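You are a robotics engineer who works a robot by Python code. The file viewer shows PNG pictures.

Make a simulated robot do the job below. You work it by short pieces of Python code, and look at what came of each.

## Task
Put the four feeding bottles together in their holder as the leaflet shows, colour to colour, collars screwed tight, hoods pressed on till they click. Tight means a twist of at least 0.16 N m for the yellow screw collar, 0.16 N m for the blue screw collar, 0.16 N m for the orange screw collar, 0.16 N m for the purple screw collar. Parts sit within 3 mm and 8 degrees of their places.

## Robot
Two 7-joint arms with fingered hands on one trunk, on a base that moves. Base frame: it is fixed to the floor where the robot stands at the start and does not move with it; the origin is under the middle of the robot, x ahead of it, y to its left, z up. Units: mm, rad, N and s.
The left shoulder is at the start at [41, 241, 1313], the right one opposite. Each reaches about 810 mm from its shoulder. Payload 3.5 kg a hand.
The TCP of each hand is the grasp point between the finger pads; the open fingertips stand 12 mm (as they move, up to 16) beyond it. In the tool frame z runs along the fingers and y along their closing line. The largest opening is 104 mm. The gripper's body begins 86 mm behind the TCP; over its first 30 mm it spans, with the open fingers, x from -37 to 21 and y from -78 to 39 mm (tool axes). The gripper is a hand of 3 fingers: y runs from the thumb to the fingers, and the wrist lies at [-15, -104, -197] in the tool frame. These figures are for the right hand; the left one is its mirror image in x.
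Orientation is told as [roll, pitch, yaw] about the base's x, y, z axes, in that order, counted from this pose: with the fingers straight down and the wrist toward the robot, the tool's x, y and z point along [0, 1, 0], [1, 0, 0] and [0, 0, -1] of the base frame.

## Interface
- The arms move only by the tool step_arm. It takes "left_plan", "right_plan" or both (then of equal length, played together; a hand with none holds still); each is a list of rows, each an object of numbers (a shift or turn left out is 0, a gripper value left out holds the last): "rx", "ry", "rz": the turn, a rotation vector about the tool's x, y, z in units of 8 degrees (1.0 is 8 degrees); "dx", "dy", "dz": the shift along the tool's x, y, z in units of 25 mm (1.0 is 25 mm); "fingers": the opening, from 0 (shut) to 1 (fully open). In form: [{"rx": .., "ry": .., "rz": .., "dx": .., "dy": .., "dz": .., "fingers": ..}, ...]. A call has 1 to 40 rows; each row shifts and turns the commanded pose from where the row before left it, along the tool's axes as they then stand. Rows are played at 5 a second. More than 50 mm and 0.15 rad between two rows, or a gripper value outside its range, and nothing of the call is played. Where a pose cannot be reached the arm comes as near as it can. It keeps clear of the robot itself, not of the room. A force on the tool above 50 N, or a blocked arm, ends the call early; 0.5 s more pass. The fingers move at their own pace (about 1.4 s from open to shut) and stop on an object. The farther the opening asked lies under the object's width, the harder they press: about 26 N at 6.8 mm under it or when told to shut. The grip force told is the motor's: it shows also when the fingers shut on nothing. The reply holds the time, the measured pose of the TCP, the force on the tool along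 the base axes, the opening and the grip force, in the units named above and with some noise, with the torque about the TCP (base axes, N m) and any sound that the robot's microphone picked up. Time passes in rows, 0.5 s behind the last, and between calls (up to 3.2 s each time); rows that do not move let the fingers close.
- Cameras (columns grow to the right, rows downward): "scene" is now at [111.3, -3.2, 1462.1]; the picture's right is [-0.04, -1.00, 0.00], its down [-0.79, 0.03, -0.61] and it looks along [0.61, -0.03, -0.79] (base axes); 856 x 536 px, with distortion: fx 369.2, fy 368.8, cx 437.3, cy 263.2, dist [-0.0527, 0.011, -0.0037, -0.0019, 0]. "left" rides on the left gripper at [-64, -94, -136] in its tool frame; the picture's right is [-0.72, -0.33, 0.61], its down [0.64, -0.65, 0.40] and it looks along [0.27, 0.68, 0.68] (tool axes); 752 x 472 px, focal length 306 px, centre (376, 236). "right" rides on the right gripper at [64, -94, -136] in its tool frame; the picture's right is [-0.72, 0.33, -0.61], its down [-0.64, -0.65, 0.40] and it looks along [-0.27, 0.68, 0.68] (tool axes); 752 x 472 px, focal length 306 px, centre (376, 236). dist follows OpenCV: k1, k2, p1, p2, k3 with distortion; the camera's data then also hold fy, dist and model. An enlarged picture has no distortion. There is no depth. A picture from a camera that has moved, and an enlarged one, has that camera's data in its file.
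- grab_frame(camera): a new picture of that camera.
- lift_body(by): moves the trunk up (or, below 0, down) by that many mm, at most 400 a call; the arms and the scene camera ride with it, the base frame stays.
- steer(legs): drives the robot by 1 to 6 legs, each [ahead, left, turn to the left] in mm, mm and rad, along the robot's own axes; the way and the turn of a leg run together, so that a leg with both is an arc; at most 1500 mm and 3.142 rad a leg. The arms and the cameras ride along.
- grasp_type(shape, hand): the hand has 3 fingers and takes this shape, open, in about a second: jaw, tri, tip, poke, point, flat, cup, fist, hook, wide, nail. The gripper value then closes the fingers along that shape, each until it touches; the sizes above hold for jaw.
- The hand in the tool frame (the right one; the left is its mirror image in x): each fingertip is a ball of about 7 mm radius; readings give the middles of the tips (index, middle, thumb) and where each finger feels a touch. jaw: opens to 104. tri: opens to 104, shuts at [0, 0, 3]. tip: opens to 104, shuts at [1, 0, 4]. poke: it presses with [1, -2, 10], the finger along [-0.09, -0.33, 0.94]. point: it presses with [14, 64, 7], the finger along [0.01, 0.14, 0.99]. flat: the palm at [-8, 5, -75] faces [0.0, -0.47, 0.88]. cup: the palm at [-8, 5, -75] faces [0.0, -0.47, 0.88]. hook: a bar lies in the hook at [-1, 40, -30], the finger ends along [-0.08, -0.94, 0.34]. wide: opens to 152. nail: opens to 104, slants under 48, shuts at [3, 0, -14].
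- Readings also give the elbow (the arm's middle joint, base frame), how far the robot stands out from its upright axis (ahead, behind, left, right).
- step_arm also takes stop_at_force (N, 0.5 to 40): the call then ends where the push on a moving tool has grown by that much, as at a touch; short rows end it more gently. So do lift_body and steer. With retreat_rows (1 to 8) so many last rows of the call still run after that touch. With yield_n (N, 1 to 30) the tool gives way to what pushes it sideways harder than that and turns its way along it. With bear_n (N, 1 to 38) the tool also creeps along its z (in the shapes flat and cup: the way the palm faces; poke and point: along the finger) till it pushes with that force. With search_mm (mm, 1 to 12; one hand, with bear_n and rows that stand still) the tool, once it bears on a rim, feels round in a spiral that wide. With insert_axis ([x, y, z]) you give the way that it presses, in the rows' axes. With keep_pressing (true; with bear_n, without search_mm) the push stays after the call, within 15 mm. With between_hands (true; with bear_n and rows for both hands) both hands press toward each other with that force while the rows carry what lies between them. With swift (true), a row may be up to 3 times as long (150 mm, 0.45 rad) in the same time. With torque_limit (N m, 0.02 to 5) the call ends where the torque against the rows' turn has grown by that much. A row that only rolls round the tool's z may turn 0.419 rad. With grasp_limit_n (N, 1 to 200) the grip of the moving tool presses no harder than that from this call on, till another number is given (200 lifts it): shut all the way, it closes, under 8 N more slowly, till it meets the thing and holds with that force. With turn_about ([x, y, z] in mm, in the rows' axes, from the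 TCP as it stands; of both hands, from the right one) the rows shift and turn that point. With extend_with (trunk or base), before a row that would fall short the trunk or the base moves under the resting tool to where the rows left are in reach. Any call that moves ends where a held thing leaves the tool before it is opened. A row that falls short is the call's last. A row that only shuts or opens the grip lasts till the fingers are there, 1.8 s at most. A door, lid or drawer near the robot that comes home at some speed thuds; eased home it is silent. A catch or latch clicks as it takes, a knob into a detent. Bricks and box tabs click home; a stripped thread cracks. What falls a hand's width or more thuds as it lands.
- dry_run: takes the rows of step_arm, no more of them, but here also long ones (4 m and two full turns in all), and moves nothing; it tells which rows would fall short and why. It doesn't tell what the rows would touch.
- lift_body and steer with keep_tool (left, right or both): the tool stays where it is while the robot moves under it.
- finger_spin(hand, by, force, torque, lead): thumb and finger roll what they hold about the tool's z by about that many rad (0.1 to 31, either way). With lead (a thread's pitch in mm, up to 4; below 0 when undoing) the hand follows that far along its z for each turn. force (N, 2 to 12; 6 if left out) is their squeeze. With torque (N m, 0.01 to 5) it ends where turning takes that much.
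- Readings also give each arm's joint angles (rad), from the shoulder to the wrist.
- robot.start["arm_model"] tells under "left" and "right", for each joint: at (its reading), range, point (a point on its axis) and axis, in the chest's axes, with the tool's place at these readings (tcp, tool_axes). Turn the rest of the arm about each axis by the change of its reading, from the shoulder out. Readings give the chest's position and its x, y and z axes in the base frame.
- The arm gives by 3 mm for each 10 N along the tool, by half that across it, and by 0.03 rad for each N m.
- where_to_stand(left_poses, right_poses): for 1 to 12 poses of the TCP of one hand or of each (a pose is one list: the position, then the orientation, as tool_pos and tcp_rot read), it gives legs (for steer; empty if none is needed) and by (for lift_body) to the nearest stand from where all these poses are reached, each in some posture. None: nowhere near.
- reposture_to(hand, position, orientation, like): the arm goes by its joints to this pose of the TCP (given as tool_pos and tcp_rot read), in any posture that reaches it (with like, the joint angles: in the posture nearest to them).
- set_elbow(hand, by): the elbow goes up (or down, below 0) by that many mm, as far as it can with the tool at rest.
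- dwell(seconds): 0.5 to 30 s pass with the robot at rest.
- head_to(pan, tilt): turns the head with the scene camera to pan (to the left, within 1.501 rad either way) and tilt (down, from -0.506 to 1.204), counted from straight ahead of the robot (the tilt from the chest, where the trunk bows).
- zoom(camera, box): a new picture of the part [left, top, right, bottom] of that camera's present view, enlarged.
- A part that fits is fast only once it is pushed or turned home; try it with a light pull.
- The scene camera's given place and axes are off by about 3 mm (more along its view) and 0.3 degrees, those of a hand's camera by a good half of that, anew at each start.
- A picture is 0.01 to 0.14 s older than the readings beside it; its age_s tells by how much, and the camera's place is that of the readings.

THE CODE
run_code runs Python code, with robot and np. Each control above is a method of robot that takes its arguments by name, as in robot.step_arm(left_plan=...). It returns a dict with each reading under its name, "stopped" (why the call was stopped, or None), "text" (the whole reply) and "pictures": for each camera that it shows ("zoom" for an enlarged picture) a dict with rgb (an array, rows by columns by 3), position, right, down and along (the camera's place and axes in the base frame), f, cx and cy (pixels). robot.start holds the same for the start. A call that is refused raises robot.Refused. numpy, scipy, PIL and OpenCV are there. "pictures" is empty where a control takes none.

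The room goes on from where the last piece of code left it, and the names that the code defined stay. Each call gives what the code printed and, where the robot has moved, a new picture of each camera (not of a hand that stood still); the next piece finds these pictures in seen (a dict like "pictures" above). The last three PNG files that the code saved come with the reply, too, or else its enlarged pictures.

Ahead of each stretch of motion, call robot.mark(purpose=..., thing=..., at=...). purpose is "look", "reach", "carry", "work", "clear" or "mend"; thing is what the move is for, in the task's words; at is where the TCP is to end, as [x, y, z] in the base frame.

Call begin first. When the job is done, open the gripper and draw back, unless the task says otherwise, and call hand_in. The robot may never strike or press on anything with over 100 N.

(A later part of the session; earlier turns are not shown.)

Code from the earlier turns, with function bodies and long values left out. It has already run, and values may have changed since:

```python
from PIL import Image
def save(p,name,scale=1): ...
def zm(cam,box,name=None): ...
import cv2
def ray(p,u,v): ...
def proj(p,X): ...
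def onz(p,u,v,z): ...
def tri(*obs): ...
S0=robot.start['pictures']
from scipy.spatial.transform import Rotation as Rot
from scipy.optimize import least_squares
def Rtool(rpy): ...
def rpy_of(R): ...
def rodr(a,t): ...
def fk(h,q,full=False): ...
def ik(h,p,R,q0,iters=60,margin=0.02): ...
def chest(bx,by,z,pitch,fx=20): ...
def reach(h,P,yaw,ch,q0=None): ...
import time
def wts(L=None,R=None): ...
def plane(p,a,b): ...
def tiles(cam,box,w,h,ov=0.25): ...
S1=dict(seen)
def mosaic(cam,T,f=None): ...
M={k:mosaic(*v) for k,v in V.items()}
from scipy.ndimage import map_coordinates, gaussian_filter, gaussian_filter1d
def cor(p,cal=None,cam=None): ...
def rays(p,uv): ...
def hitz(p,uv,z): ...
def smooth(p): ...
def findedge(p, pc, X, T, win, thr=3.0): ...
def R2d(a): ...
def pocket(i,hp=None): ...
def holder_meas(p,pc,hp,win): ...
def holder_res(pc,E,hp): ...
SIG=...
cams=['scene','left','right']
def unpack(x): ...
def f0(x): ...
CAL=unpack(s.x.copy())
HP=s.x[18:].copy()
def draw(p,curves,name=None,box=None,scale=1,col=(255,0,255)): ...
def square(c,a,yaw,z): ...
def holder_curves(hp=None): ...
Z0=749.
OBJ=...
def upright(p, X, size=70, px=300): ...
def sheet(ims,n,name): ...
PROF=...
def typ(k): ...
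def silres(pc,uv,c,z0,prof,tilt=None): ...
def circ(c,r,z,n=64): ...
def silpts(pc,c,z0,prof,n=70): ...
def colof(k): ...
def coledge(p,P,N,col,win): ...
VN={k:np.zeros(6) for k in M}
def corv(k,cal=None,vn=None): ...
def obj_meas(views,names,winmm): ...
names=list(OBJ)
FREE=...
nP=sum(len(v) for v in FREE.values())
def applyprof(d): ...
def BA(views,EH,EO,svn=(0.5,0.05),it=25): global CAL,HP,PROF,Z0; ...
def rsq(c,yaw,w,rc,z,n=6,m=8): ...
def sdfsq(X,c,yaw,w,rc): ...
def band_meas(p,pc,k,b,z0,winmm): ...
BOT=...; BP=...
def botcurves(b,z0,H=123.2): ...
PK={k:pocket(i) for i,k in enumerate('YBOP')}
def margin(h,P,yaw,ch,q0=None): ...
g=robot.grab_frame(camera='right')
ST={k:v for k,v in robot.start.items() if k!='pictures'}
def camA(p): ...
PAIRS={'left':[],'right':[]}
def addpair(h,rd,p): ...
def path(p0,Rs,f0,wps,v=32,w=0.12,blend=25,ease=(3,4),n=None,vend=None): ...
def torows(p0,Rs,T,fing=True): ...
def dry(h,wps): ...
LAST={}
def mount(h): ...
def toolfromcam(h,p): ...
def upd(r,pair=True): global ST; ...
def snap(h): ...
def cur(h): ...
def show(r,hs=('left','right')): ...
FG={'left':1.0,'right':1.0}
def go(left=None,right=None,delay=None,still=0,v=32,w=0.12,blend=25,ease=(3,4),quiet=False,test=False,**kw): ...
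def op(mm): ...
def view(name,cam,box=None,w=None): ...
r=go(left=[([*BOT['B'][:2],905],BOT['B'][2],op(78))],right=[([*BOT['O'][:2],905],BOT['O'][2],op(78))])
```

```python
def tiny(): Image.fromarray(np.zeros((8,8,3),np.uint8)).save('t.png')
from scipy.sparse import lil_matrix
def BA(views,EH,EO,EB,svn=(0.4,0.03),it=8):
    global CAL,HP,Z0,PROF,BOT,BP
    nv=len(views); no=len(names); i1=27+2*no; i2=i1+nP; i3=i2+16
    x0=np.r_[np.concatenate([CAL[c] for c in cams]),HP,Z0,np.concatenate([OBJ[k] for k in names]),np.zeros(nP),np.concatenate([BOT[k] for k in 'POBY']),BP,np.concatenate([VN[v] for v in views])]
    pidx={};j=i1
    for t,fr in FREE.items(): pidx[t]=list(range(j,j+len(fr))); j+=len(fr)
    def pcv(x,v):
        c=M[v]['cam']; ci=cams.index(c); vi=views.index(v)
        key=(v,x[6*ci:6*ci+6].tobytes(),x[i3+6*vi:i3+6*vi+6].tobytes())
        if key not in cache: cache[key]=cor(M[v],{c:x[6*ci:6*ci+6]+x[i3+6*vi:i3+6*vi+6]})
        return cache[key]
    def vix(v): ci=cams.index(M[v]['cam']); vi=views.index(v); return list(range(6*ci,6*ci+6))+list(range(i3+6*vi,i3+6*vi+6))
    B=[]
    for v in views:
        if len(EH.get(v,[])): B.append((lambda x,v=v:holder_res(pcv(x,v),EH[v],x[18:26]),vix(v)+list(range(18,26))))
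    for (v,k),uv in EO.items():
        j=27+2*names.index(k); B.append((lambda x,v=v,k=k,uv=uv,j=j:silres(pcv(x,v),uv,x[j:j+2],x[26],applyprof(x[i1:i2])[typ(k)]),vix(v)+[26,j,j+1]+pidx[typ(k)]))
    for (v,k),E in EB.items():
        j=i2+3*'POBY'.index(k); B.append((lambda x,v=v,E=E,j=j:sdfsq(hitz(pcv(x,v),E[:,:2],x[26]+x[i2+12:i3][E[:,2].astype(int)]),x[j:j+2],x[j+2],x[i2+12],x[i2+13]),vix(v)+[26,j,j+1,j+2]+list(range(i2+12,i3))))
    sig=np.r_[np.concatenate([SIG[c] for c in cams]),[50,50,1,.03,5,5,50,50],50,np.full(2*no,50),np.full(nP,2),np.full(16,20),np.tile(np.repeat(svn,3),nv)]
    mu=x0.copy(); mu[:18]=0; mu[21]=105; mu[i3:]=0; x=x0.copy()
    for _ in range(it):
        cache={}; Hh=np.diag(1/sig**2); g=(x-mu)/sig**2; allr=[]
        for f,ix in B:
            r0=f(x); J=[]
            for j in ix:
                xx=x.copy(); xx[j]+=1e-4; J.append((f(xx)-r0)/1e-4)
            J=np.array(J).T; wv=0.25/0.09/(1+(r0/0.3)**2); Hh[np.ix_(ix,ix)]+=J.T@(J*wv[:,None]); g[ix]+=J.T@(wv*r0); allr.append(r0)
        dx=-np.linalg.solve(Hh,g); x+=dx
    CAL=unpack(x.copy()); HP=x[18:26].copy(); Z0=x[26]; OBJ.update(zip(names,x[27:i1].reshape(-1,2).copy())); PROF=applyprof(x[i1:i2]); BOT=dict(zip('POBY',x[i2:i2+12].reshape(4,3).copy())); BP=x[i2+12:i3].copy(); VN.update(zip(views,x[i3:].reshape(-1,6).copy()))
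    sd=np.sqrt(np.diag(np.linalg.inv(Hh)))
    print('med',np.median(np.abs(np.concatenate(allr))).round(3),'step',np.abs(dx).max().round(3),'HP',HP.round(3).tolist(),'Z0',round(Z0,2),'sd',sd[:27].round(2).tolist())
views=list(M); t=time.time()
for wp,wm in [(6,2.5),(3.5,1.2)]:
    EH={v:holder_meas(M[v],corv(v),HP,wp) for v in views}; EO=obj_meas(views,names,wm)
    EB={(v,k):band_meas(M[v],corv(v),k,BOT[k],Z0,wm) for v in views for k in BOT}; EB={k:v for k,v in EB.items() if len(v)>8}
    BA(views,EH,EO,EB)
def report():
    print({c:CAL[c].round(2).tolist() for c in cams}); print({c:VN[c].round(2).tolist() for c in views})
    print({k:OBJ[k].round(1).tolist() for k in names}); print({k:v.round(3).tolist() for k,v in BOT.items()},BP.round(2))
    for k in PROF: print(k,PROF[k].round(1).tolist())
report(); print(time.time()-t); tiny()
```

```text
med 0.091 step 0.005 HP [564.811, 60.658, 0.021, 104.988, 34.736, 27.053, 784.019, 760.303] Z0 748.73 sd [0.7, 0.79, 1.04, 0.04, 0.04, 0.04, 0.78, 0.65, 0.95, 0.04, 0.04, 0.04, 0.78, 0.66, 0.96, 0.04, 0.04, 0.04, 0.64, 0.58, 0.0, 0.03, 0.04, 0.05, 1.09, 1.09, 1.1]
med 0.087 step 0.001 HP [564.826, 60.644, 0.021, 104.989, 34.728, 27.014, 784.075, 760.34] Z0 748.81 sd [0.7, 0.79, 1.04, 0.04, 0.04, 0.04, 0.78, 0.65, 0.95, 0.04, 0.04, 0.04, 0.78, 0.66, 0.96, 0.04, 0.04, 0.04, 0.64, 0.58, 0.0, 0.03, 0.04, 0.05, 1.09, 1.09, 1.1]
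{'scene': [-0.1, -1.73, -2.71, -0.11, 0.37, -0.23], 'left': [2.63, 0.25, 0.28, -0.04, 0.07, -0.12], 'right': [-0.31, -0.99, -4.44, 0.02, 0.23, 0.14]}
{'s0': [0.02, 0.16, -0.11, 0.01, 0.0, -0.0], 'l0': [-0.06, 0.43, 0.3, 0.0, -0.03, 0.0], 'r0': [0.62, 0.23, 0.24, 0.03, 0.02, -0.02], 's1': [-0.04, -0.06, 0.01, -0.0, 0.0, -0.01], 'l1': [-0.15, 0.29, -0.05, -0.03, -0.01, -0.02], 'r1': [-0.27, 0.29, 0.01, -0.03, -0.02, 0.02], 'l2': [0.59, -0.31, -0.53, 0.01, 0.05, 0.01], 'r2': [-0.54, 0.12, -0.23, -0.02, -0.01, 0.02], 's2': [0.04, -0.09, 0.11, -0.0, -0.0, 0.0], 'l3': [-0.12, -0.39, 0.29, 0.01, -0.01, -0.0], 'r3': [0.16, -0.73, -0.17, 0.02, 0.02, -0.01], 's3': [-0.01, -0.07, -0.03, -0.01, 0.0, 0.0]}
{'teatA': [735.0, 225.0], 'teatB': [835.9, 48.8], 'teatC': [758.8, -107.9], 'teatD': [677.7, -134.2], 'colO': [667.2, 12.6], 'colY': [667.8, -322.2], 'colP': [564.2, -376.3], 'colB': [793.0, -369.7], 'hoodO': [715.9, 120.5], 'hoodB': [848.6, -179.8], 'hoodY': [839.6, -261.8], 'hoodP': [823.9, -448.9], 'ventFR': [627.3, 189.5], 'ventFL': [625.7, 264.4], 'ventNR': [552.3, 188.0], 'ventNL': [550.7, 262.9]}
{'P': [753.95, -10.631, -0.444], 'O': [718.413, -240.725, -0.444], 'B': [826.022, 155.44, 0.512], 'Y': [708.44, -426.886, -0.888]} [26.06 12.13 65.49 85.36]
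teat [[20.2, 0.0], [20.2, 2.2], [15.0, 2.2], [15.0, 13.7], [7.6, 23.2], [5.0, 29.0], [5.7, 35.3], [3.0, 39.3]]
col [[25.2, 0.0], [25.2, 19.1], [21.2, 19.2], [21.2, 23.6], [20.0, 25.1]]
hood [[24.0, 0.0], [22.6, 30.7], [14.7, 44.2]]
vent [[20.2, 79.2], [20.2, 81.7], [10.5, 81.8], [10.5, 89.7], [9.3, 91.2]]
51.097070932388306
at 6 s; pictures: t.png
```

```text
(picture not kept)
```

```python
ZG=Z0+81
def grip(hs,limit,f=0.0,**kw):
    r=robot.step_arm(**{h+'_plan':[{'fingers':f}] for h in hs},grasp_limit_n=limit,**kw); upd(r)
    for h in hs: FG[h]=f
    show(r,hs); return r
robot.mark(purpose='reach',thing='orange feeding bottle and blue feeding bottle',at=[*BOT['O'][:2].round(),round(ZG)])
r=go(left=[([*BOT['B'][:2],ZG],BOT['B'][2],None)],right=[([*BOT['O'][:2],ZG],BOT['O'][2],None)],v=22)
for h in ('left','right'): p,R=cur(h); print(h,p.round(1),rpy_of(R).round(4))
if not r['stopped'] and max(np.linalg.norm(r[h+'_contact_force']) for h in ('left','right'))<3:
    r=grip(['left','right'],14)
    for h in ('left','right'): p,R=cur(h); print(h,p.round(1),rpy_of(R).round(4))
```

```text
t 8.2 stopped: None ["left joints allow a turn about the tool's z of: [1.396, -0.698]", "right joints allow a turn about the tool's z of: [1.571, -2.618]"]
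  left {'tool_pos': [827.2, 155.9, 829.2], 'tcp_rot': [0.002, 0.001, 0.513], 'contact_force': [1.2, 0.0, 0.8], 'wrist_torque': [-0.01, 0.0, 0.0], 'finger_gap': 76.3, 'grip_force': 0.1, 'shape': 'jaw', 'fingertips': [[-5.6, 47.0, 3.8], [11.7, 45.7, 4.2], [-0.1, -45.8, 2.7]], 'joint angles': [0.852, 0.19, -0.464, 1.126, -0.035, -1.306, 0.862], 'elbow': [461.7, 196.0, 1007.4]}
  right {'tool_pos': [720.4, -239.7, 830.4], 'tcp_rot': [0.007, -0.002, -0.451], 'contact_force': [-0.4, 0.3, 0.0], 'wrist_torque': [0.01, 0.01, 0.03], 'finger_gap': 80.3, 'grip_force': 0.0, 'shape': 'jaw', 'fingertips': [[5.7, 45.9, 4.0], [-11.0, 45.9, 3.8], [-0.8, -46.6, 3.3]], 'joint angles': [0.623, 0.216, -0.672, 1.651, -0.094, -1.606, 1.061], 'elbow': [404.3, -376.9, 959.6]}
left [826.6 154.9 829. ] [-1.100e-03  4.000e-04  5.139e-01]
right [ 719.3 -240.9  830.5] [ 5.500e-03  4.000e-04 -4.496e-01]
t 10.6 stopped: None ["left joints allow a turn about the tool's z of: [1.396, -0.698]", "right joints allow a turn about the tool's z of: [1.571, -2.618]"]
  left {'tool_pos': [827.2, 156.0, 829.4], 'tcp_rot': [0.002, 0.001, 0.513], 'contact_force': [-0.5, 0.6, -0.1], 'mean force': [0.0, -0.1, 0.1], 'wrist_torque': [0.04, 0.02, 0.02], 'finger_gap': 45.6, 'grip_force': 14.0, 'shape': 'jaw', 'fingertips': [[-5.9, 28.6, 3.8], [10.8, 30.4, 4.1], [0.0, -32.2, 3.3]], 'touch': [[-5.6, 25.1, 4.3], [10.7, 25.0, 4.3], [-0.3, -27.1, 3.1]], 'joint angles': [0.852, 0.19, -0.464, 1.126, -0.035, -1.306, 0.862], 'elbow': [461.7, 196.0, 1007.4]}
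  right {'tool_pos': [720.4, -239.4, 830.3], 'tcp_rot': [0.007, -0.002, -0.451], 'contact_force': [0.4, -0.4, -0.5], 'mean force': [-0.09, -0.08, -0.14], 'wrist_torque': [0.01, -0.01, -0.01], 'finger_gap': 44.6, 'grip_force': 14.0, 'shape': 'jaw', 'fingertips': [[5.3, 25.8, 3.7], [-11.2, 26.0, 3.8], [0.6, -36.1, 2.7]], 'touch': [[6.1, 21.7, 4.3], [-11.3, 20.7, 3.9], [0.2, -31.0, 2.6]], 'joint angles': [0.623, 0.216, -0.672, 1.651, -0.094, -1.606, 1.061], 'elbow': [404.3, -376.9, 959.6]}
left [826.6 155.  829.2] [-1.000e-03  2.000e-04  5.141e-01]
right [ 719.2 -240.5  830.4] [ 0.0058  0.0005 -0.4494]
at 11 s; pictures: scene, right, left
```

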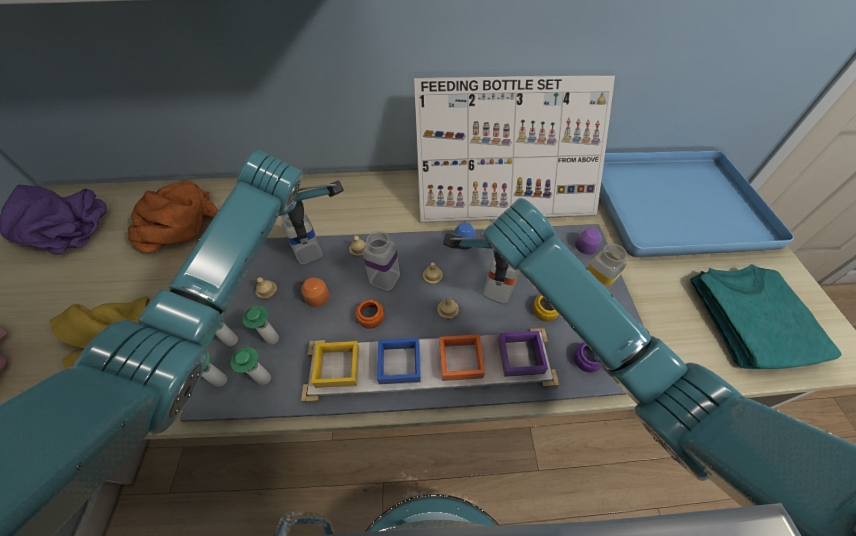

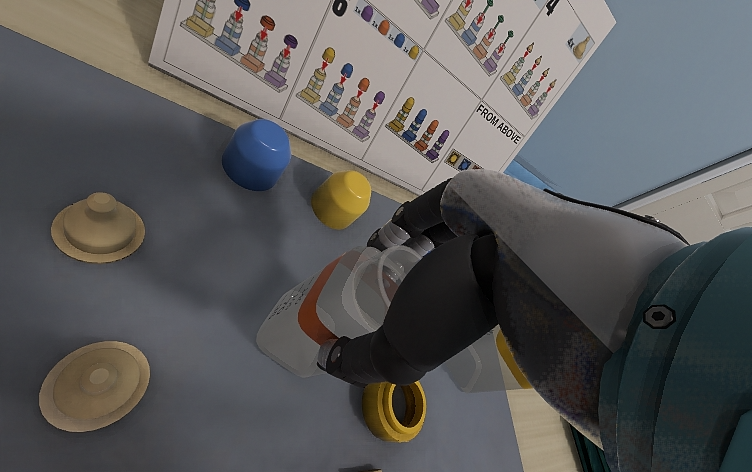

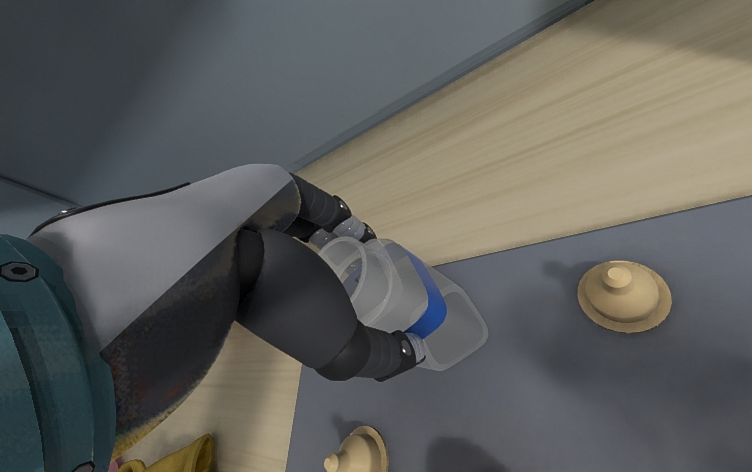

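```python
def zat(cam,X,size):
    """zoom on a 3D point; size in mm across"""
    p=robot.grab_frame(camera=cam)['pictures'][cam]; u=proj(p,X)[0]; d=(np.array(X)-p['position'])@p['along']
    H,W=p['rgb'].shape[:2]; hh=min(size/2*p['f']/d,H/2-1); ww=hh*W/H
    cx=np.clip(u[0],ww,W-ww); cy=np.clip(u[1],hh,H-hh)
    z=robot.zoom(camera=cam,box=[float(cx-ww),float(cy-hh),float(cx+ww),float(cy+hh)])['pictures']['zoom']; z['cam']=cam
    return cor(z)
zr=zat('right',[*BOT['O'][:2],Z0+75],120); zl=zat('left',[*BOT['B'][:2],Z0+75],120); zs=zat('scene',[*BOT['O'][:2],Z0+50],130)
draw(zr,botcurves(BOT['O'],Z0),'a.png',scale=1.3); draw(zl,botcurves(BOT['B'],Z0),'b.png',scale=1.3); draw(zs,botcurves(BOT['O'],Z0),'c.png');
```

```text
at 11 s; pictures: a.png, b.png, c.png
```

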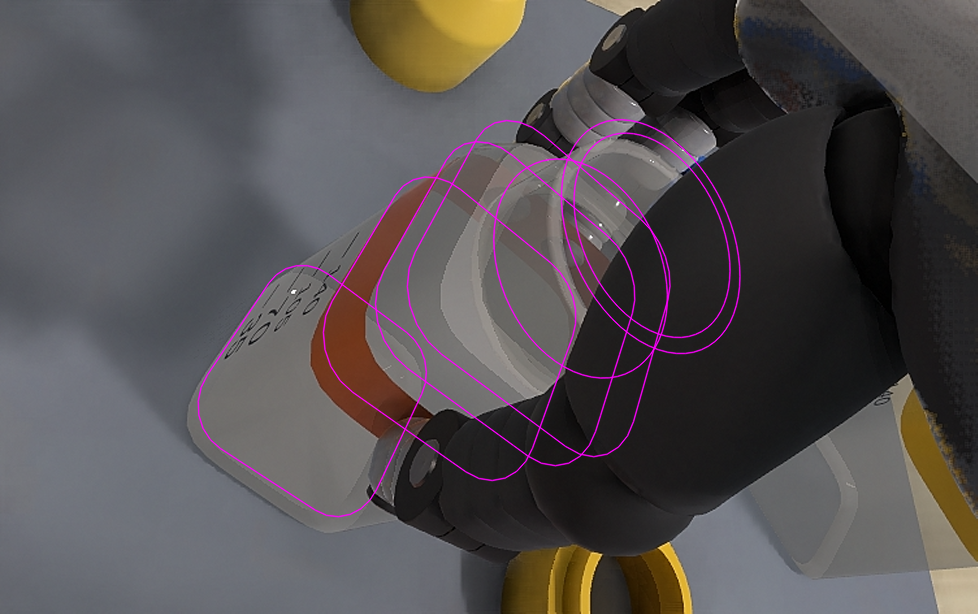

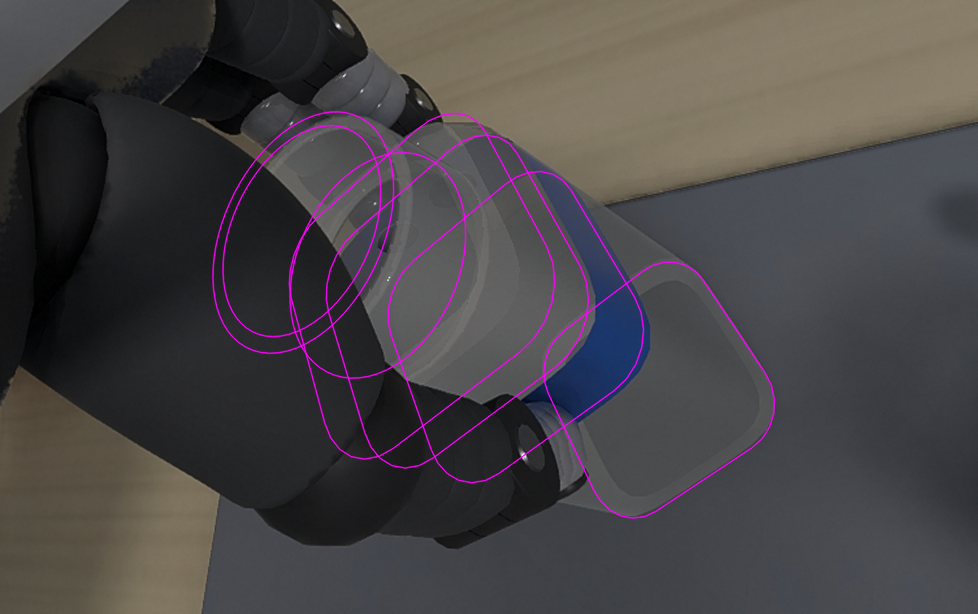

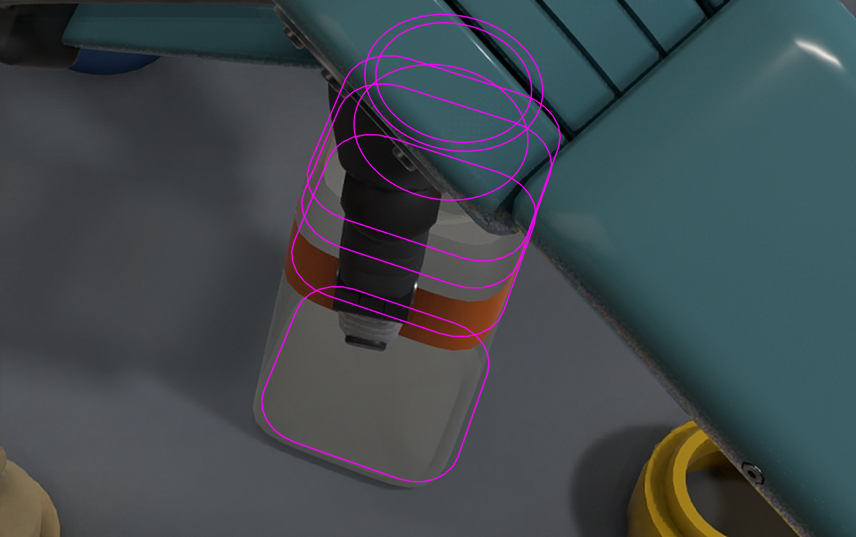

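```python
def into(pc,t,R):
    q=dict(pc); q['position']=R.T@(pc['position']-t)
    for k in ('right','down','along'): q[k]=R.T@pc[k]
    return q
BW=np.array([25.8,12.,2.5]) # body half width, corner radius, chamfer height
def bodyres(pc,uv,bw=None):
    bw=BW if bw is None else bw
    o,d=rays(pc,uv); hs=np.linspace(bw[2],88,90)
    X=o[None,None,:2]+(d[:,:2]/d[:,2:3])[:,None,:]*(hs-o[2])[None,:,None]
    return sdfsq(X.reshape(-1,2),np.zeros(2),0,bw[0],bw[1]).reshape(len(d),-1).min(1)
def edge2d(p,P,N,win,thr=0.8):
    im=smooth(p); H,W=im.shape[:2]; s=np.arange(-win,win+.01,0.5); T=np.stack([-N[:,1],N[:,0]],1); pr=0
    for o in (-4,-2,0,2,4):
        Q=P[:,None,:]+N[:,None,:]*s[None,:,None]+T[:,None,:]*o
        pr=pr+np.stack([map_coordinates(im[...,c],[Q[...,1],Q[...,0]],order=1,mode='nearest') for c in range(3)],-1)/5
    g=np.linalg.norm(np.gradient(pr,0.5,axis=1),axis=2); k=g.argmax(1); i=np.arange(len(P))
    w=np.where(np.abs(np.arange(len(s))[None]-k[:,None])<=2,g,0)**4; so=(w*s).sum(1)/(w.sum(1)+1e-9)
    ok=(g[i,k]>thr)&(k>1)&(k<len(s)-2)&(P[:,0]>8)&(P[:,1]>8)&(P[:,0]<W-8)&(P[:,1]<H-8)
    return P+N*so[:,None],ok
def body_meas(p,pc,winmm,hmax=62):
    A=np.vstack([rsq(np.zeros(2),0,BW[0],BW[1],h,n=12)[0] for h in (BW[2],88)])
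    if np.any((A-pc['position'])@pc['along']<15): return np.zeros((0,2))
    uv=proj(pc,A); hull=cv2.convexHull(uv.astype(np.float32),returnPoints=False)[:,0]; hull=np.r_[hull,hull[0]]
    U=uv[hull]; hh=A[hull,2]; s=np.r_[0,np.cumsum(np.linalg.norm(np.diff(U,axis=0),axis=1))]; ss=np.linspace(0,s[-1],130,endpoint=False)
    f=lambda q:np.stack([np.interp(q%s[-1],s,U[:,j]) for j in range(2)],1)
    P=f(ss); T=f(ss+2)-f(ss-2); T/=np.linalg.norm(T,axis=1)[:,None]; N=np.stack([-T[:,1],T[:,0]],1); keep=np.interp(ss,s,hh)<hmax
    E,ok=edge2d(p,P[keep],N[keep],max(2.5,winmm*pc['f']/np.mean((A-pc['position'])@pc['along'])))
    return E[ok]
# body size from the bottles that stood free
D=[(into(corv(v),np.r_[BOT[k][:2],Z0],Rot.from_euler('z',BOT[k][2]).as_matrix()),M[v]) for v in ['s1','s2','l1','l2','r1','r2'] for k in 'PO']
EE=[body_meas(p,pc,1.5) for pc,p in D]
s=least_squares(lambda x:np.concatenate([bodyres(pc,E,x) for (pc,p),E in zip(D,EE) if len(E)])/.3,BW,loss='cauchy'); BW=s.x.copy(); print(BW,np.median(abs(s.fun))*.3,len(s.fun))
def fit_bottle(k,pics,t,R,sig=(3,3,1.5,.02,.02,.03),wins=(4,2,1),verbose=True):
    x=np.zeros(6); sig=np.array(sig,float); P=lambda x:(t+x[:3],Rot.from_rotvec(x[3:]).as_matrix()@R)
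    for wm in wins:
        E=[]
        for p in pics:
            pc=into(p,*P(x)); E.append((band_meas(p,pc,k,np.zeros(3),0,wm),body_meas(p,pc,wm) if wm<3 else []))
        def f(x):
            r=[]
            for p,(Eb,Es) in zip(pics,E):
                pc=into(p,*P(x))
                if len(Eb): r.append(sdfsq(hitz(pc,Eb[:,:2],BP[Eb[:,2].astype(int)]),np.zeros(2),0,BP[0],BP[1]))
                if len(Es): r.append(bodyres(pc,Es))
            r=np.concatenate(r)/.3
            return np.r_[np.sign(r)*np.sqrt(np.log1p(r*r))*.5,x/sig]
        s=least_squares(f,x,x_scale=sig); x=s.x
    if verbose: print(k,'d',x.round(3),'n',[(len(a),len(b)) for a,b in E],'med',(np.median(abs(s.fun))*.6).round(2),'sd',np.sqrt(np.diag(np.linalg.inv(s.jac.T@s.jac))).round(3))
    return P(x)
def bcurves(t,R):
    cl=lambda A:np.vstack([A,A[:1]])
    C=[cl(rsq(np.zeros(2),0,w,BP[1],h)[0]) for w,h in ((BW[0],BW[2]),(BP[0],BP[2]),(BP[0],BP[3]))]+[circ([0,0],20.3,122.6)]
    return [c@R.T+t for c in C]
Rz=lambda a:Rot.from_euler('z',a).as_matrix()
HELD={}
def hold(h,t,R):
    p,Rt=cur(h); HELD[h]=(Rt.T@(t-p),Rt.T@R); print(h,'held: base',t.round(1),Rot.from_matrix(R).as_euler('xyz').round(4),'in tool',HELD[h][0].round(1))
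def heldpose(h):
    p,Rt=cur(h); return p+Rt@HELD[h][0],Rt@HELD[h][1]
t0=np.r_[BOT['O'][:2]-4*np.array([np.cos(-.444),np.sin(-.444)]),Z0]
tO,RO=fit_bottle('O',[zr,zs],t0,Rz(BOT['O'][2])); hold('right',tO,RO)
zs2=zat('scene',[*BOT['B'][:2],Z0+50],130)
tB,RB=fit_bottle('B',[zl,zs2],np.r_[BOT['B'][:2],Z0],Rz(BOT['B'][2])); hold('left',tB,RB)
sheet([draw(zr,bcurves(tO,RO)),draw(zl,bcurves(tB,RB))],2,'a.png')
```

```text
[25.79924944 11.69838437  3.27228917] 0.1643122022842354 812
O d [-4.510e-01  1.688e+00  8.110e-01  1.600e-02  1.000e-03 -2.100e-02] n [(28, 52), (24, 72)] med 0.12 sd [0.175 0.133 0.347 0.002 0.002 0.006]
right held: base [ 714.3 -237.3  749.6] [ 0.0137  0.0075 -0.4645] in tool [ 0.3 -5.8 80.8]
B d [-0.469 -0.126 -0.223  0.004  0.002 -0.006] n [(17, 45), (23, 73)] med 0.17 sd [0.217 0.165 0.34  0.003 0.003 0.006]
left held: base [825.6 155.3 748.6] [ 4.200e-03 -2.000e-04  5.058e-01] in tool [ 0.9 -0.8 80.6]
at 11 s; pictures: a.png
```

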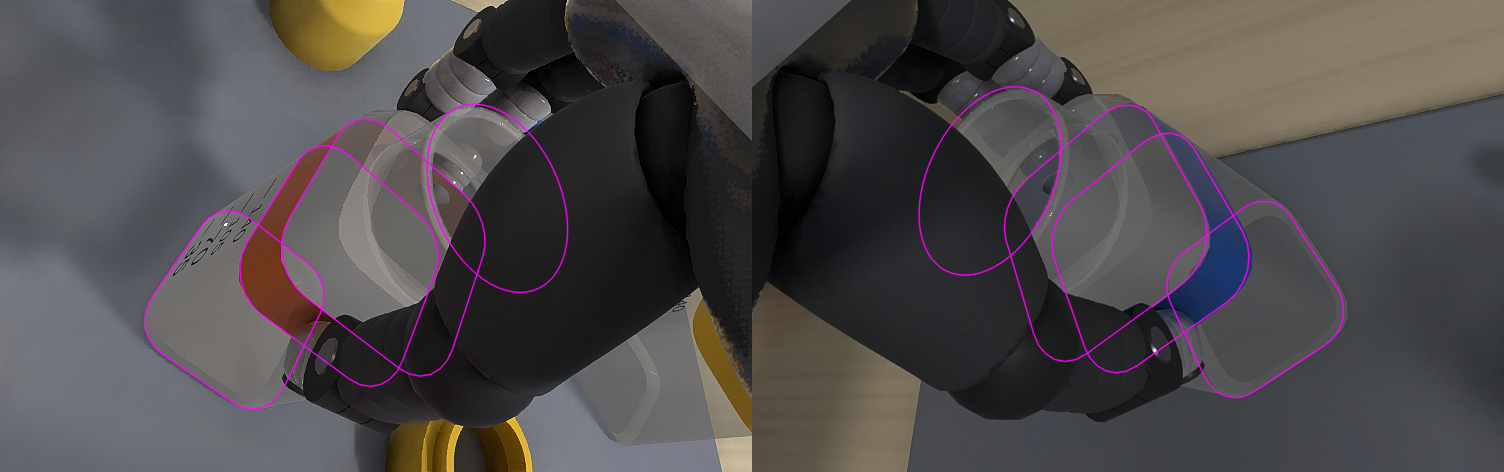

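```python
PK={k:pocket(i) for i,k in enumerate('YBOP')}; ZF=HP[7]; ZT=HP[6]
def toolfor(h,t,R):
    Rt=R@HELD[h][1].T; return np.array(t,float)-Rt@HELD[h][0],Rt
def carry_bottle(h,k,yaw,via=None,other=None,**kw):
    t,R=heldpose(h); p,Rt=cur(h)
    pe,Re=toolfor(h,[*PK[k],ZT+8],Rz(yaw))
    robot.mark(purpose='carry',thing={'O':'orange','B':'blue','P':'purple','Y':'yellow'}[k]+' feeding bottle',at=toolfor(h,[*PK[k],ZF],Rz(yaw))[0].round().tolist())
    w=[(p+[0,0,66],None,None)]+(via or [])+[(pe+[0,0,24],Re,None),(pe,None,None)]
    r=go(**{h:w},**(other or {}),**kw); return r
def check_bottle(h,k):
    t,R=heldpose(h)
    a=zat(h,t+[0,0,45],150); b=zat('scene',t+[0,0,35],140)
    t2,R2=fit_bottle(k,[a,b],t,R,sig=(1.5,1.5,1.5,.02,.02,.02),wins=(3,1.5,1)); hold(h,t2,R2)
    out=[]
    for p in (a,b):
        E=holder_meas(p,p,HP,6); E=E[E[:,2]=='YBOP'.index(k)] if len(E) else E
        if len(E)>8:
            s=least_squares(lambda x:np.r_[holder_res(p,E,HP+np.r_[x,np.zeros(6)])/.3,x/3],np.zeros(2),loss='cauchy'); print(' pocket seen at offset',s.x.round(2),len(E))
        out.append(cv2.resize(draw(p,bcurves(t2,R2)+holder_curves()),(752,472)))
    print('bottle-pocket',(t2[:2]-PK[k]).round(2)); sheet(out,2,'a.png')
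r=carry_bottle('right','O',HP[2]); check_bottle('right','O')
```

```text
t 13.3 stopped: None ["right joints allow a turn about the tool's z of: [0.524, -4.363]"]
  right {'tool_pos': [573.9, -148.7, 873.3], 'tcp_rot': [-0.01, -0.007, 0.034], 'contact_force': [-0.4, 0.6, -1.8], 'wrist_torque': [0.01, 0.03, -0.01], 'finger_gap': 44.5, 'grip_force': 14.0, 'shape': 'jaw', 'fingertips': [[4.4, 25.6, 4.1], [-11.5, 25.9, 4.1], [0.6, -36.1, 2.7]], 'touch': [[5.1, 20.8, 3.0], [-10.7, 21.3, 4.6], [0.3, -30.3, 2.8]], 'joint angles': [0.468, 0.264, -0.915, 2.199, -0.08, -1.796, 0.883], 'elbow': [360.1, -387.1, 939.6]}
O d [ 0.944  1.04  -0.284  0.016 -0.012 -0.011] n [(21, 33), (5, 58)] med 0.13 sd [0.374 0.155 0.929 0.003 0.004 0.008]
right held: base [ 569.4 -148.6  791.6] [ 0.0152 -0.0105  0.0091] in tool [ 1.3 -4.8 81. ]
 pocket seen at offset [-1.33  0.08] 32
 pocket seen at offset [-0.15 -0.03] 37
bottle-pocket [0.24 0.66]
at 13 s; pictures: scene, right, a.png
```

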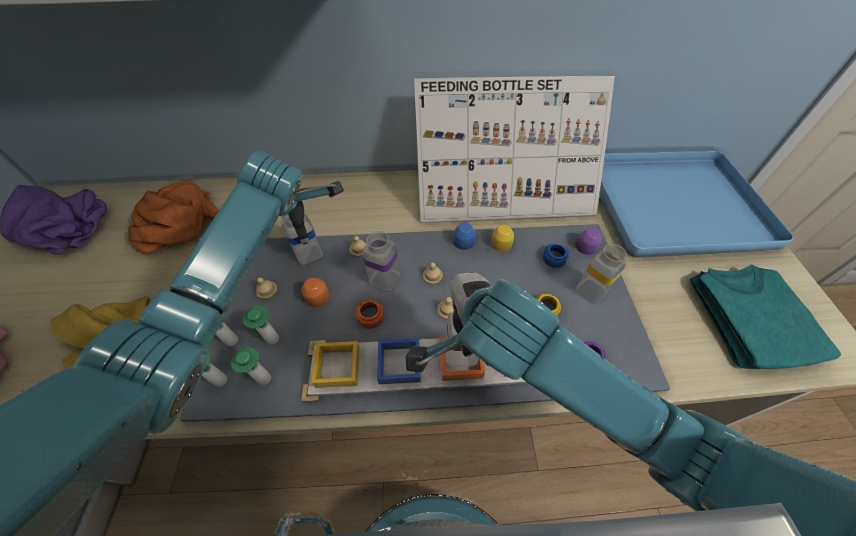

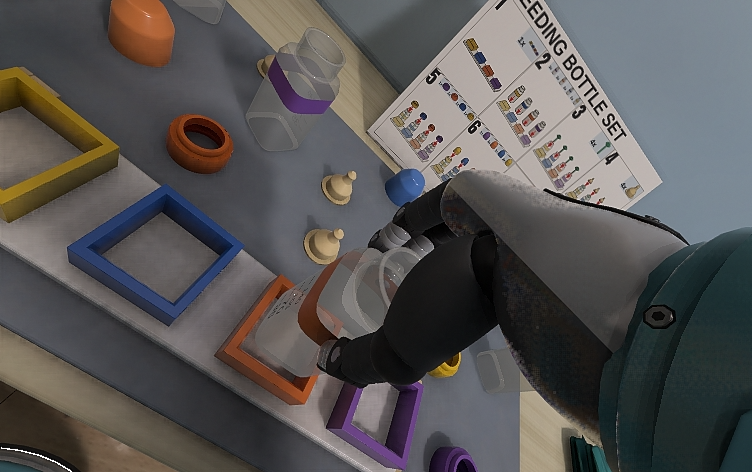

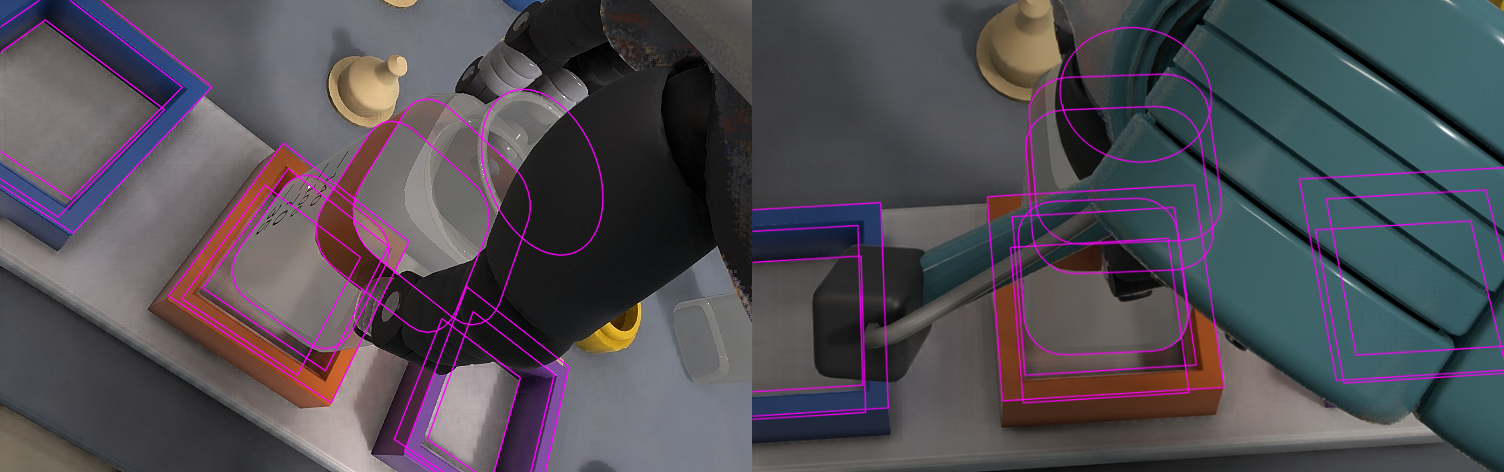

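```python
view('r4','right')
def addview(v,nm=None,bots='',wins=((14,4),(6,2),(3.5,1.2)),full=True):
    global views,EH,EO,EB
    nm=nm or names
    for wp,wm in wins:
        eh=holder_meas(M[v],corv(v),HP,wp); eo=obj_meas([v],nm,wm)
        def f(x):
            pc=corv(v,None,{v:x}); r=np.concatenate(([holder_res(pc,eh,HP)] if len(eh) else [])+[silres(pc,uv,OBJ[k],Z0,PROF[typ(k)]) for (_,k),uv in eo.items()])/.3
            return np.r_[np.sign(r)*np.sqrt(np.log1p(r*r))*.5,x/[1,1,1,.1,.1,.1]]
        s=least_squares(f,VN[v]); VN[v]=s.x
    print(v,VN[v].round(2),len(eh),[k for _,k in eo],(np.median(abs(s.fun))*.6).round(2))
    EH[v]=eh; EO.update(eo)
    if v not in views: views.append(v)
    if full: BA(views,EH,EO,EB,it=5)
addview('r4'); report(); tiny()
```

```text
r4 [ 0.11 -0.57  0.59  0.11  0.04 -0.06] 135 ['teatB', 'teatC', 'teatD', 'colO', 'hoodO', 'hoodB'] 0.09
med 0.088 step 0.003 HP [564.762, 60.441, 0.021, 104.99, 34.727, 27.012, 784.025, 760.287] Z0 748.66 sd [0.69, 0.78, 1.04, 0.03, 0.04, 0.04, 0.78, 0.65, 0.95, 0.04, 0.04, 0.04, 0.77, 0.65, 0.95, 0.04, 0.03, 0.04, 0.62, 0.57, 0.0, 0.03, 0.04, 0.05, 1.08, 1.09, 1.09]
{'scene': [0.13, -1.79, -2.64, -0.12, 0.36, -0.25], 'left': [2.81, 0.15, 0.28, -0.06, 0.07, -0.13], 'right': [-0.16, -1.0, -4.19, 0.04, 0.23, 0.11]}
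{'s0': [0.04, 0.15, -0.12, 0.01, 0.0, -0.0], 'l0': [-0.04, 0.37, 0.28, 0.0, -0.03, 0.0], 'r0': [0.63, 0.38, 0.14, 0.01, 0.02, -0.01], 's1': [-0.05, -0.07, 0.01, -0.0, 0.0, -0.01], 'l1': [-0.16, 0.26, -0.03, -0.03, -0.01, -0.02], 'r1': [-0.3, 0.42, -0.1, -0.04, -0.03, 0.03], 'l2': [0.6, -0.33, -0.52, 0.01, 0.05, 0.01], 'r2': [-0.58, 0.27, -0.33, -0.04, -0.01, 0.03], 's2': [0.03, -0.08, 0.11, -0.0, -0.0, 0.0], 'l3': [-0.13, -0.28, 0.28, 0.01, -0.01, 0.0], 'r3': [0.07, -0.62, -0.23, 0.01, 0.01, -0.0], 's3': [-0.01, -0.06, -0.03, -0.01, 0.0, 0.0], 'r4': [0.17, -0.55, 0.38, 0.06, 0.02, -0.04]}
{'teatA': [734.9, 224.8], 'teatB': [835.8, 48.7], 'teatC': [758.7, -108.0], 'teatD': [677.7, -134.4], 'colO': [667.2, 12.4], 'colY': [667.8, -322.4], 'colP': [564.3, -376.5], 'colB': [793.1, -369.8], 'hoodO': [715.9, 120.3], 'hoodB': [848.6, -179.9], 'hoodY': [839.7, -261.9], 'hoodP': [824.0, -449.1], 'ventFR': [627.2, 189.3], 'ventFL': [625.6, 264.2], 'ventNR': [552.3, 187.8], 'ventNL': [550.7, 262.7]}
{'P': [753.921, -10.791, -0.444], 'O': [718.45, -240.895, -0.444], 'B': [825.941, 155.294, 0.512], 'Y': [708.535, -427.07, -0.887]} [26.05 12.13 65.53 85.4 ]
teat [[20.2, 0.0], [20.2, 2.2], [15.0, 2.3], [15.0, 13.7], [7.6, 23.2], [5.0, 29.0], [5.7, 35.4], [3.0, 39.3]]
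col [[25.2, 0.0], [25.2, 19.2], [21.3, 19.2], [21.3, 23.5], [20.1, 25.0]]
hood [[24.0, 0.0], [22.6, 30.7], [14.7, 44.2]]
vent [[20.2, 79.3], [20.2, 81.8], [10.5, 81.8], [10.5, 89.8], [9.3, 91.3]]
at 13 s; pictures: t.png
```

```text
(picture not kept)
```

```python
def crop(p,X,size):
    u=proj(p,X)[0]; d=(np.array(X)-p['position'])@p['along']; h=size/2*p['f']/d; return [u[0]-h,u[1]-h,u[0]+h,u[1]+h]
def inset(p,X,size,curves,px=520):
    b=crop(p,X,size); im=draw(p,curves,box=b,scale=px/(b[2]-b[0])); return cv2.resize(im,(px,px))
pv=corv('r4'); t,R=heldpose('right')
t2,R2=fit_bottle('O',[pv],t,R,sig=(1.5,1.5,.5,.02,.02,.02),wins=(3,1.5,1)); hold('right',t2,R2); print((t2[:2]-PK['O']).round(2))
def lower_bottle(h,k,yaw):
    pe,Re=toolfor(h,[*PK[k],ZT+1.5],Rz(yaw))
    r=go(**{h:[(pe,Re,None),(pe+[0,0,ZF-ZT-1.5-3],None,None)]},v=5,blend=2,ease=(0,0),stop_at_force=4)
    t,R=heldpose(h); print('bottom at',t.round(1),(t[:2]-PK[k]).round(1),'floor',ZF)
    return r
if np.linalg.norm(t2[:2]-PK['O'])<3: r=lower_bottle('right','O',HP[2])
Image.fromarray(inset(pv,t2+[0,0,40],160,bcurves(t2,R2)+holder_curves())).save('a.png')
```

```text
O d [-0.119 -0.152  0.04  -0.     0.01  -0.003] n [(19, 61)] med 0.11 sd [0.208 0.175 0.472 0.003 0.004 0.009]
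right held: base [ 569.3 -148.8  791.7] [ 0.0149 -0.0004  0.0063] in tool [ 1.1 -4.9 81. ]
[0.12 0.51]
t 15.5 stopped: stopped in row 7 (right hand): the force on the tool changed by as much as was asked; the commanded pose now lies on the row's line, as far along as the tool got ["right joints allow a turn about the tool's z of: [0.698, -4.363]", "stopped in row 7 (right hand): the force on the tool changed by as much as was asked; the commanded pose now lies on the row's line, as far along as the tool got"]
  right {'tool_pos': [576.1, -146.6, 842.3], 'tcp_rot': [-0.02, -0.003, 0.052], 'contact_force': [-0.2, 0.5, 1.6], 'wrist_torque': [0.01, 0.02, 0.01], 'finger_gap': 43.9, 'grip_force': 13.8, 'shape': 'jaw', 'fingertips': [[5.9, 24.7, 4.3], [-11.5, 25.9, 4.1], [0.6, -36.1, 2.7]], 'touch': [[6.2, 21.0, 4.0], [-11.2, 21.5, 4.8], [-0.6, -31.2, 3.2]], 'joint angles': [0.44, 0.291, -0.953, 2.133, -0.103, -1.696, 0.911], 'elbow': [352.5, -396.7, 936.2]}
bottom at [ 570.6 -149.8  759.6] [ 1.4 -0.5] floor 760.3396651782683
at 16 s; pictures: scene, right, a.png
```

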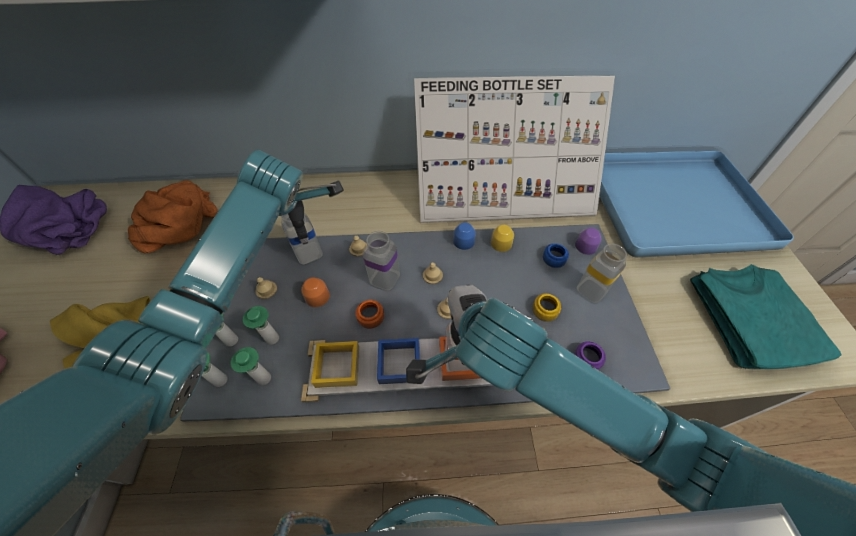

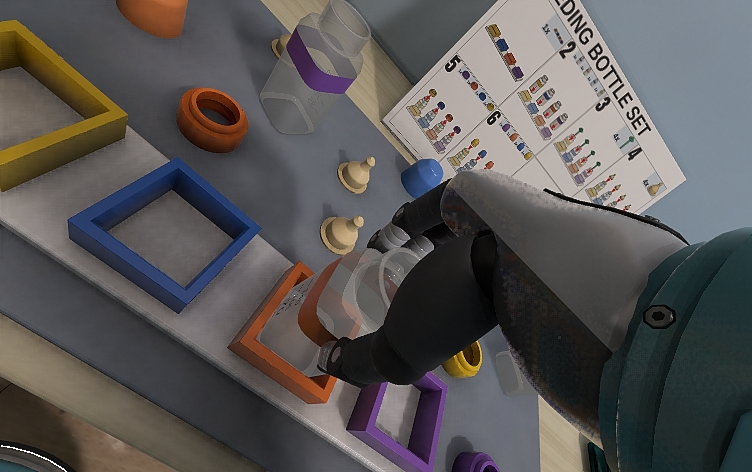

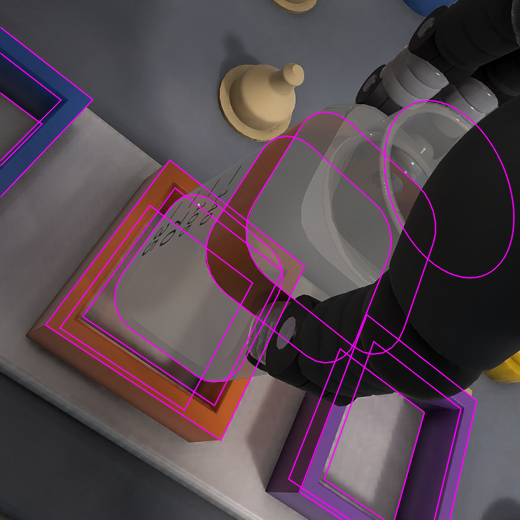

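```python
def release(h,thing,openmm,zup,**kw):
    p,R=cur(h); robot.mark(purpose='clear',thing=thing,at=[float(round(p[0])),float(round(p[1])),float(zup)])
    f=op(openmm); T=path(p,R,f,[([p[0],p[1],zup],None,None)],v=30,ease=(2,1))
    rows=[{'fingers':f}]+torows(p,R,T,False)
    r=robot.step_arm(**{h+'_plan':rows},**kw); upd(r); FG[h]=f; show(r,[h]); return r
r=release('right','orange feeding bottle',64,912)
yY=BOT['Y'][2]+np.pi/2
robot.mark(purpose='reach',thing='yellow feeding bottle',at=[*BOT['Y'][:2].round(),round(ZG)])
r=go(right=[([*BOT['Y'][:2],915],yY,None),([*BOT['Y'][:2],897],None,None)],blend=12)
p,R=cur('right'); print(p.round(1),rpy_of(R).round(3))
r=carry_bottle('left','B',HP[2],via=[([700,95,897],0.3,None),([630,-20,897],None,None)][:0],test=True)
for q in r['left']: print(q[0].round(),round(np.linalg.norm(q[0][:2]-BOT['P'][:2])))
```

```text
t 17.8 stopped: None ["right joints allow a turn about the tool's z of: [0.175, -4.538]"]
  right {'tool_pos': [574.6, -146.9, 912.6], 'tcp_rot': [-0.02, -0.003, 0.052], 'contact_force': [-0.5, 0.2, 0.5], 'wrist_torque': [0.01, 0.02, 0.03], 'finger_gap': 64.2, 'grip_force': 0.1, 'shape': 'jaw', 'fingertips': [[6.4, 39.7, 3.9], [-11.0, 38.5, 3.4], [0.6, -39.7, 2.7]], 'joint angles': [0.543, 0.211, -0.888, 2.262, -0.042, -1.943, 0.834], 'elbow': [382.0, -371.9, 946.0]}
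t 20.9 stopped: None ["right joints allow a turn about the tool's z of: [1.92, -1.571]"]
  right {'tool_pos': [709.9, -426.4, 898.6], 'tcp_rot': [-0.006, 0.003, 0.684], 'contact_force': [-0.6, -0.1, 0.8], 'wrist_torque': [0.0, 0.0, 0.0], 'finger_gap': 64.2, 'grip_force': 0.2, 'shape': 'jaw', 'fingertips': [[6.4, 39.7, 3.9], [-11.0, 38.5, 3.4], [0.6, -39.7, 2.7]], 'joint angles': [0.627, 0.838, -0.339, 1.597, 1.19, -1.243, -0.443], 'elbow': [368.2, -546.8, 1039.7]}
[ 709.6 -426.2  897.6] [-0.006  0.005  0.684]
17 rows every row is in reach
left fingertips at the last pose, as now bent (base frame): [[597.0, -48.0, 870.0], [597.0, -32.0, 870.0], [535.0, -45.0, 871.0]]
[827. 155. 838.] 181
[827. 155. 855.] 181
[826. 154. 880.] 180
[814. 145. 894.] 167
[791. 127. 895.] 143
[767. 109. 896.] 121
[744.  91. 896.] 102
[720.  73. 896.] 90
[696.  54. 896.] 87
[672.  36. 896.] 94
[649.  18. 896.] 109
[625.  -1. 896.] 129
[601. -19. 897.] 153
[581. -35. 896.] 175
[571. -42. 888.] 185
[568. -44. 879.] 189
[568. -45. 873.] 189
at 21 s; pictures: scene, right
```

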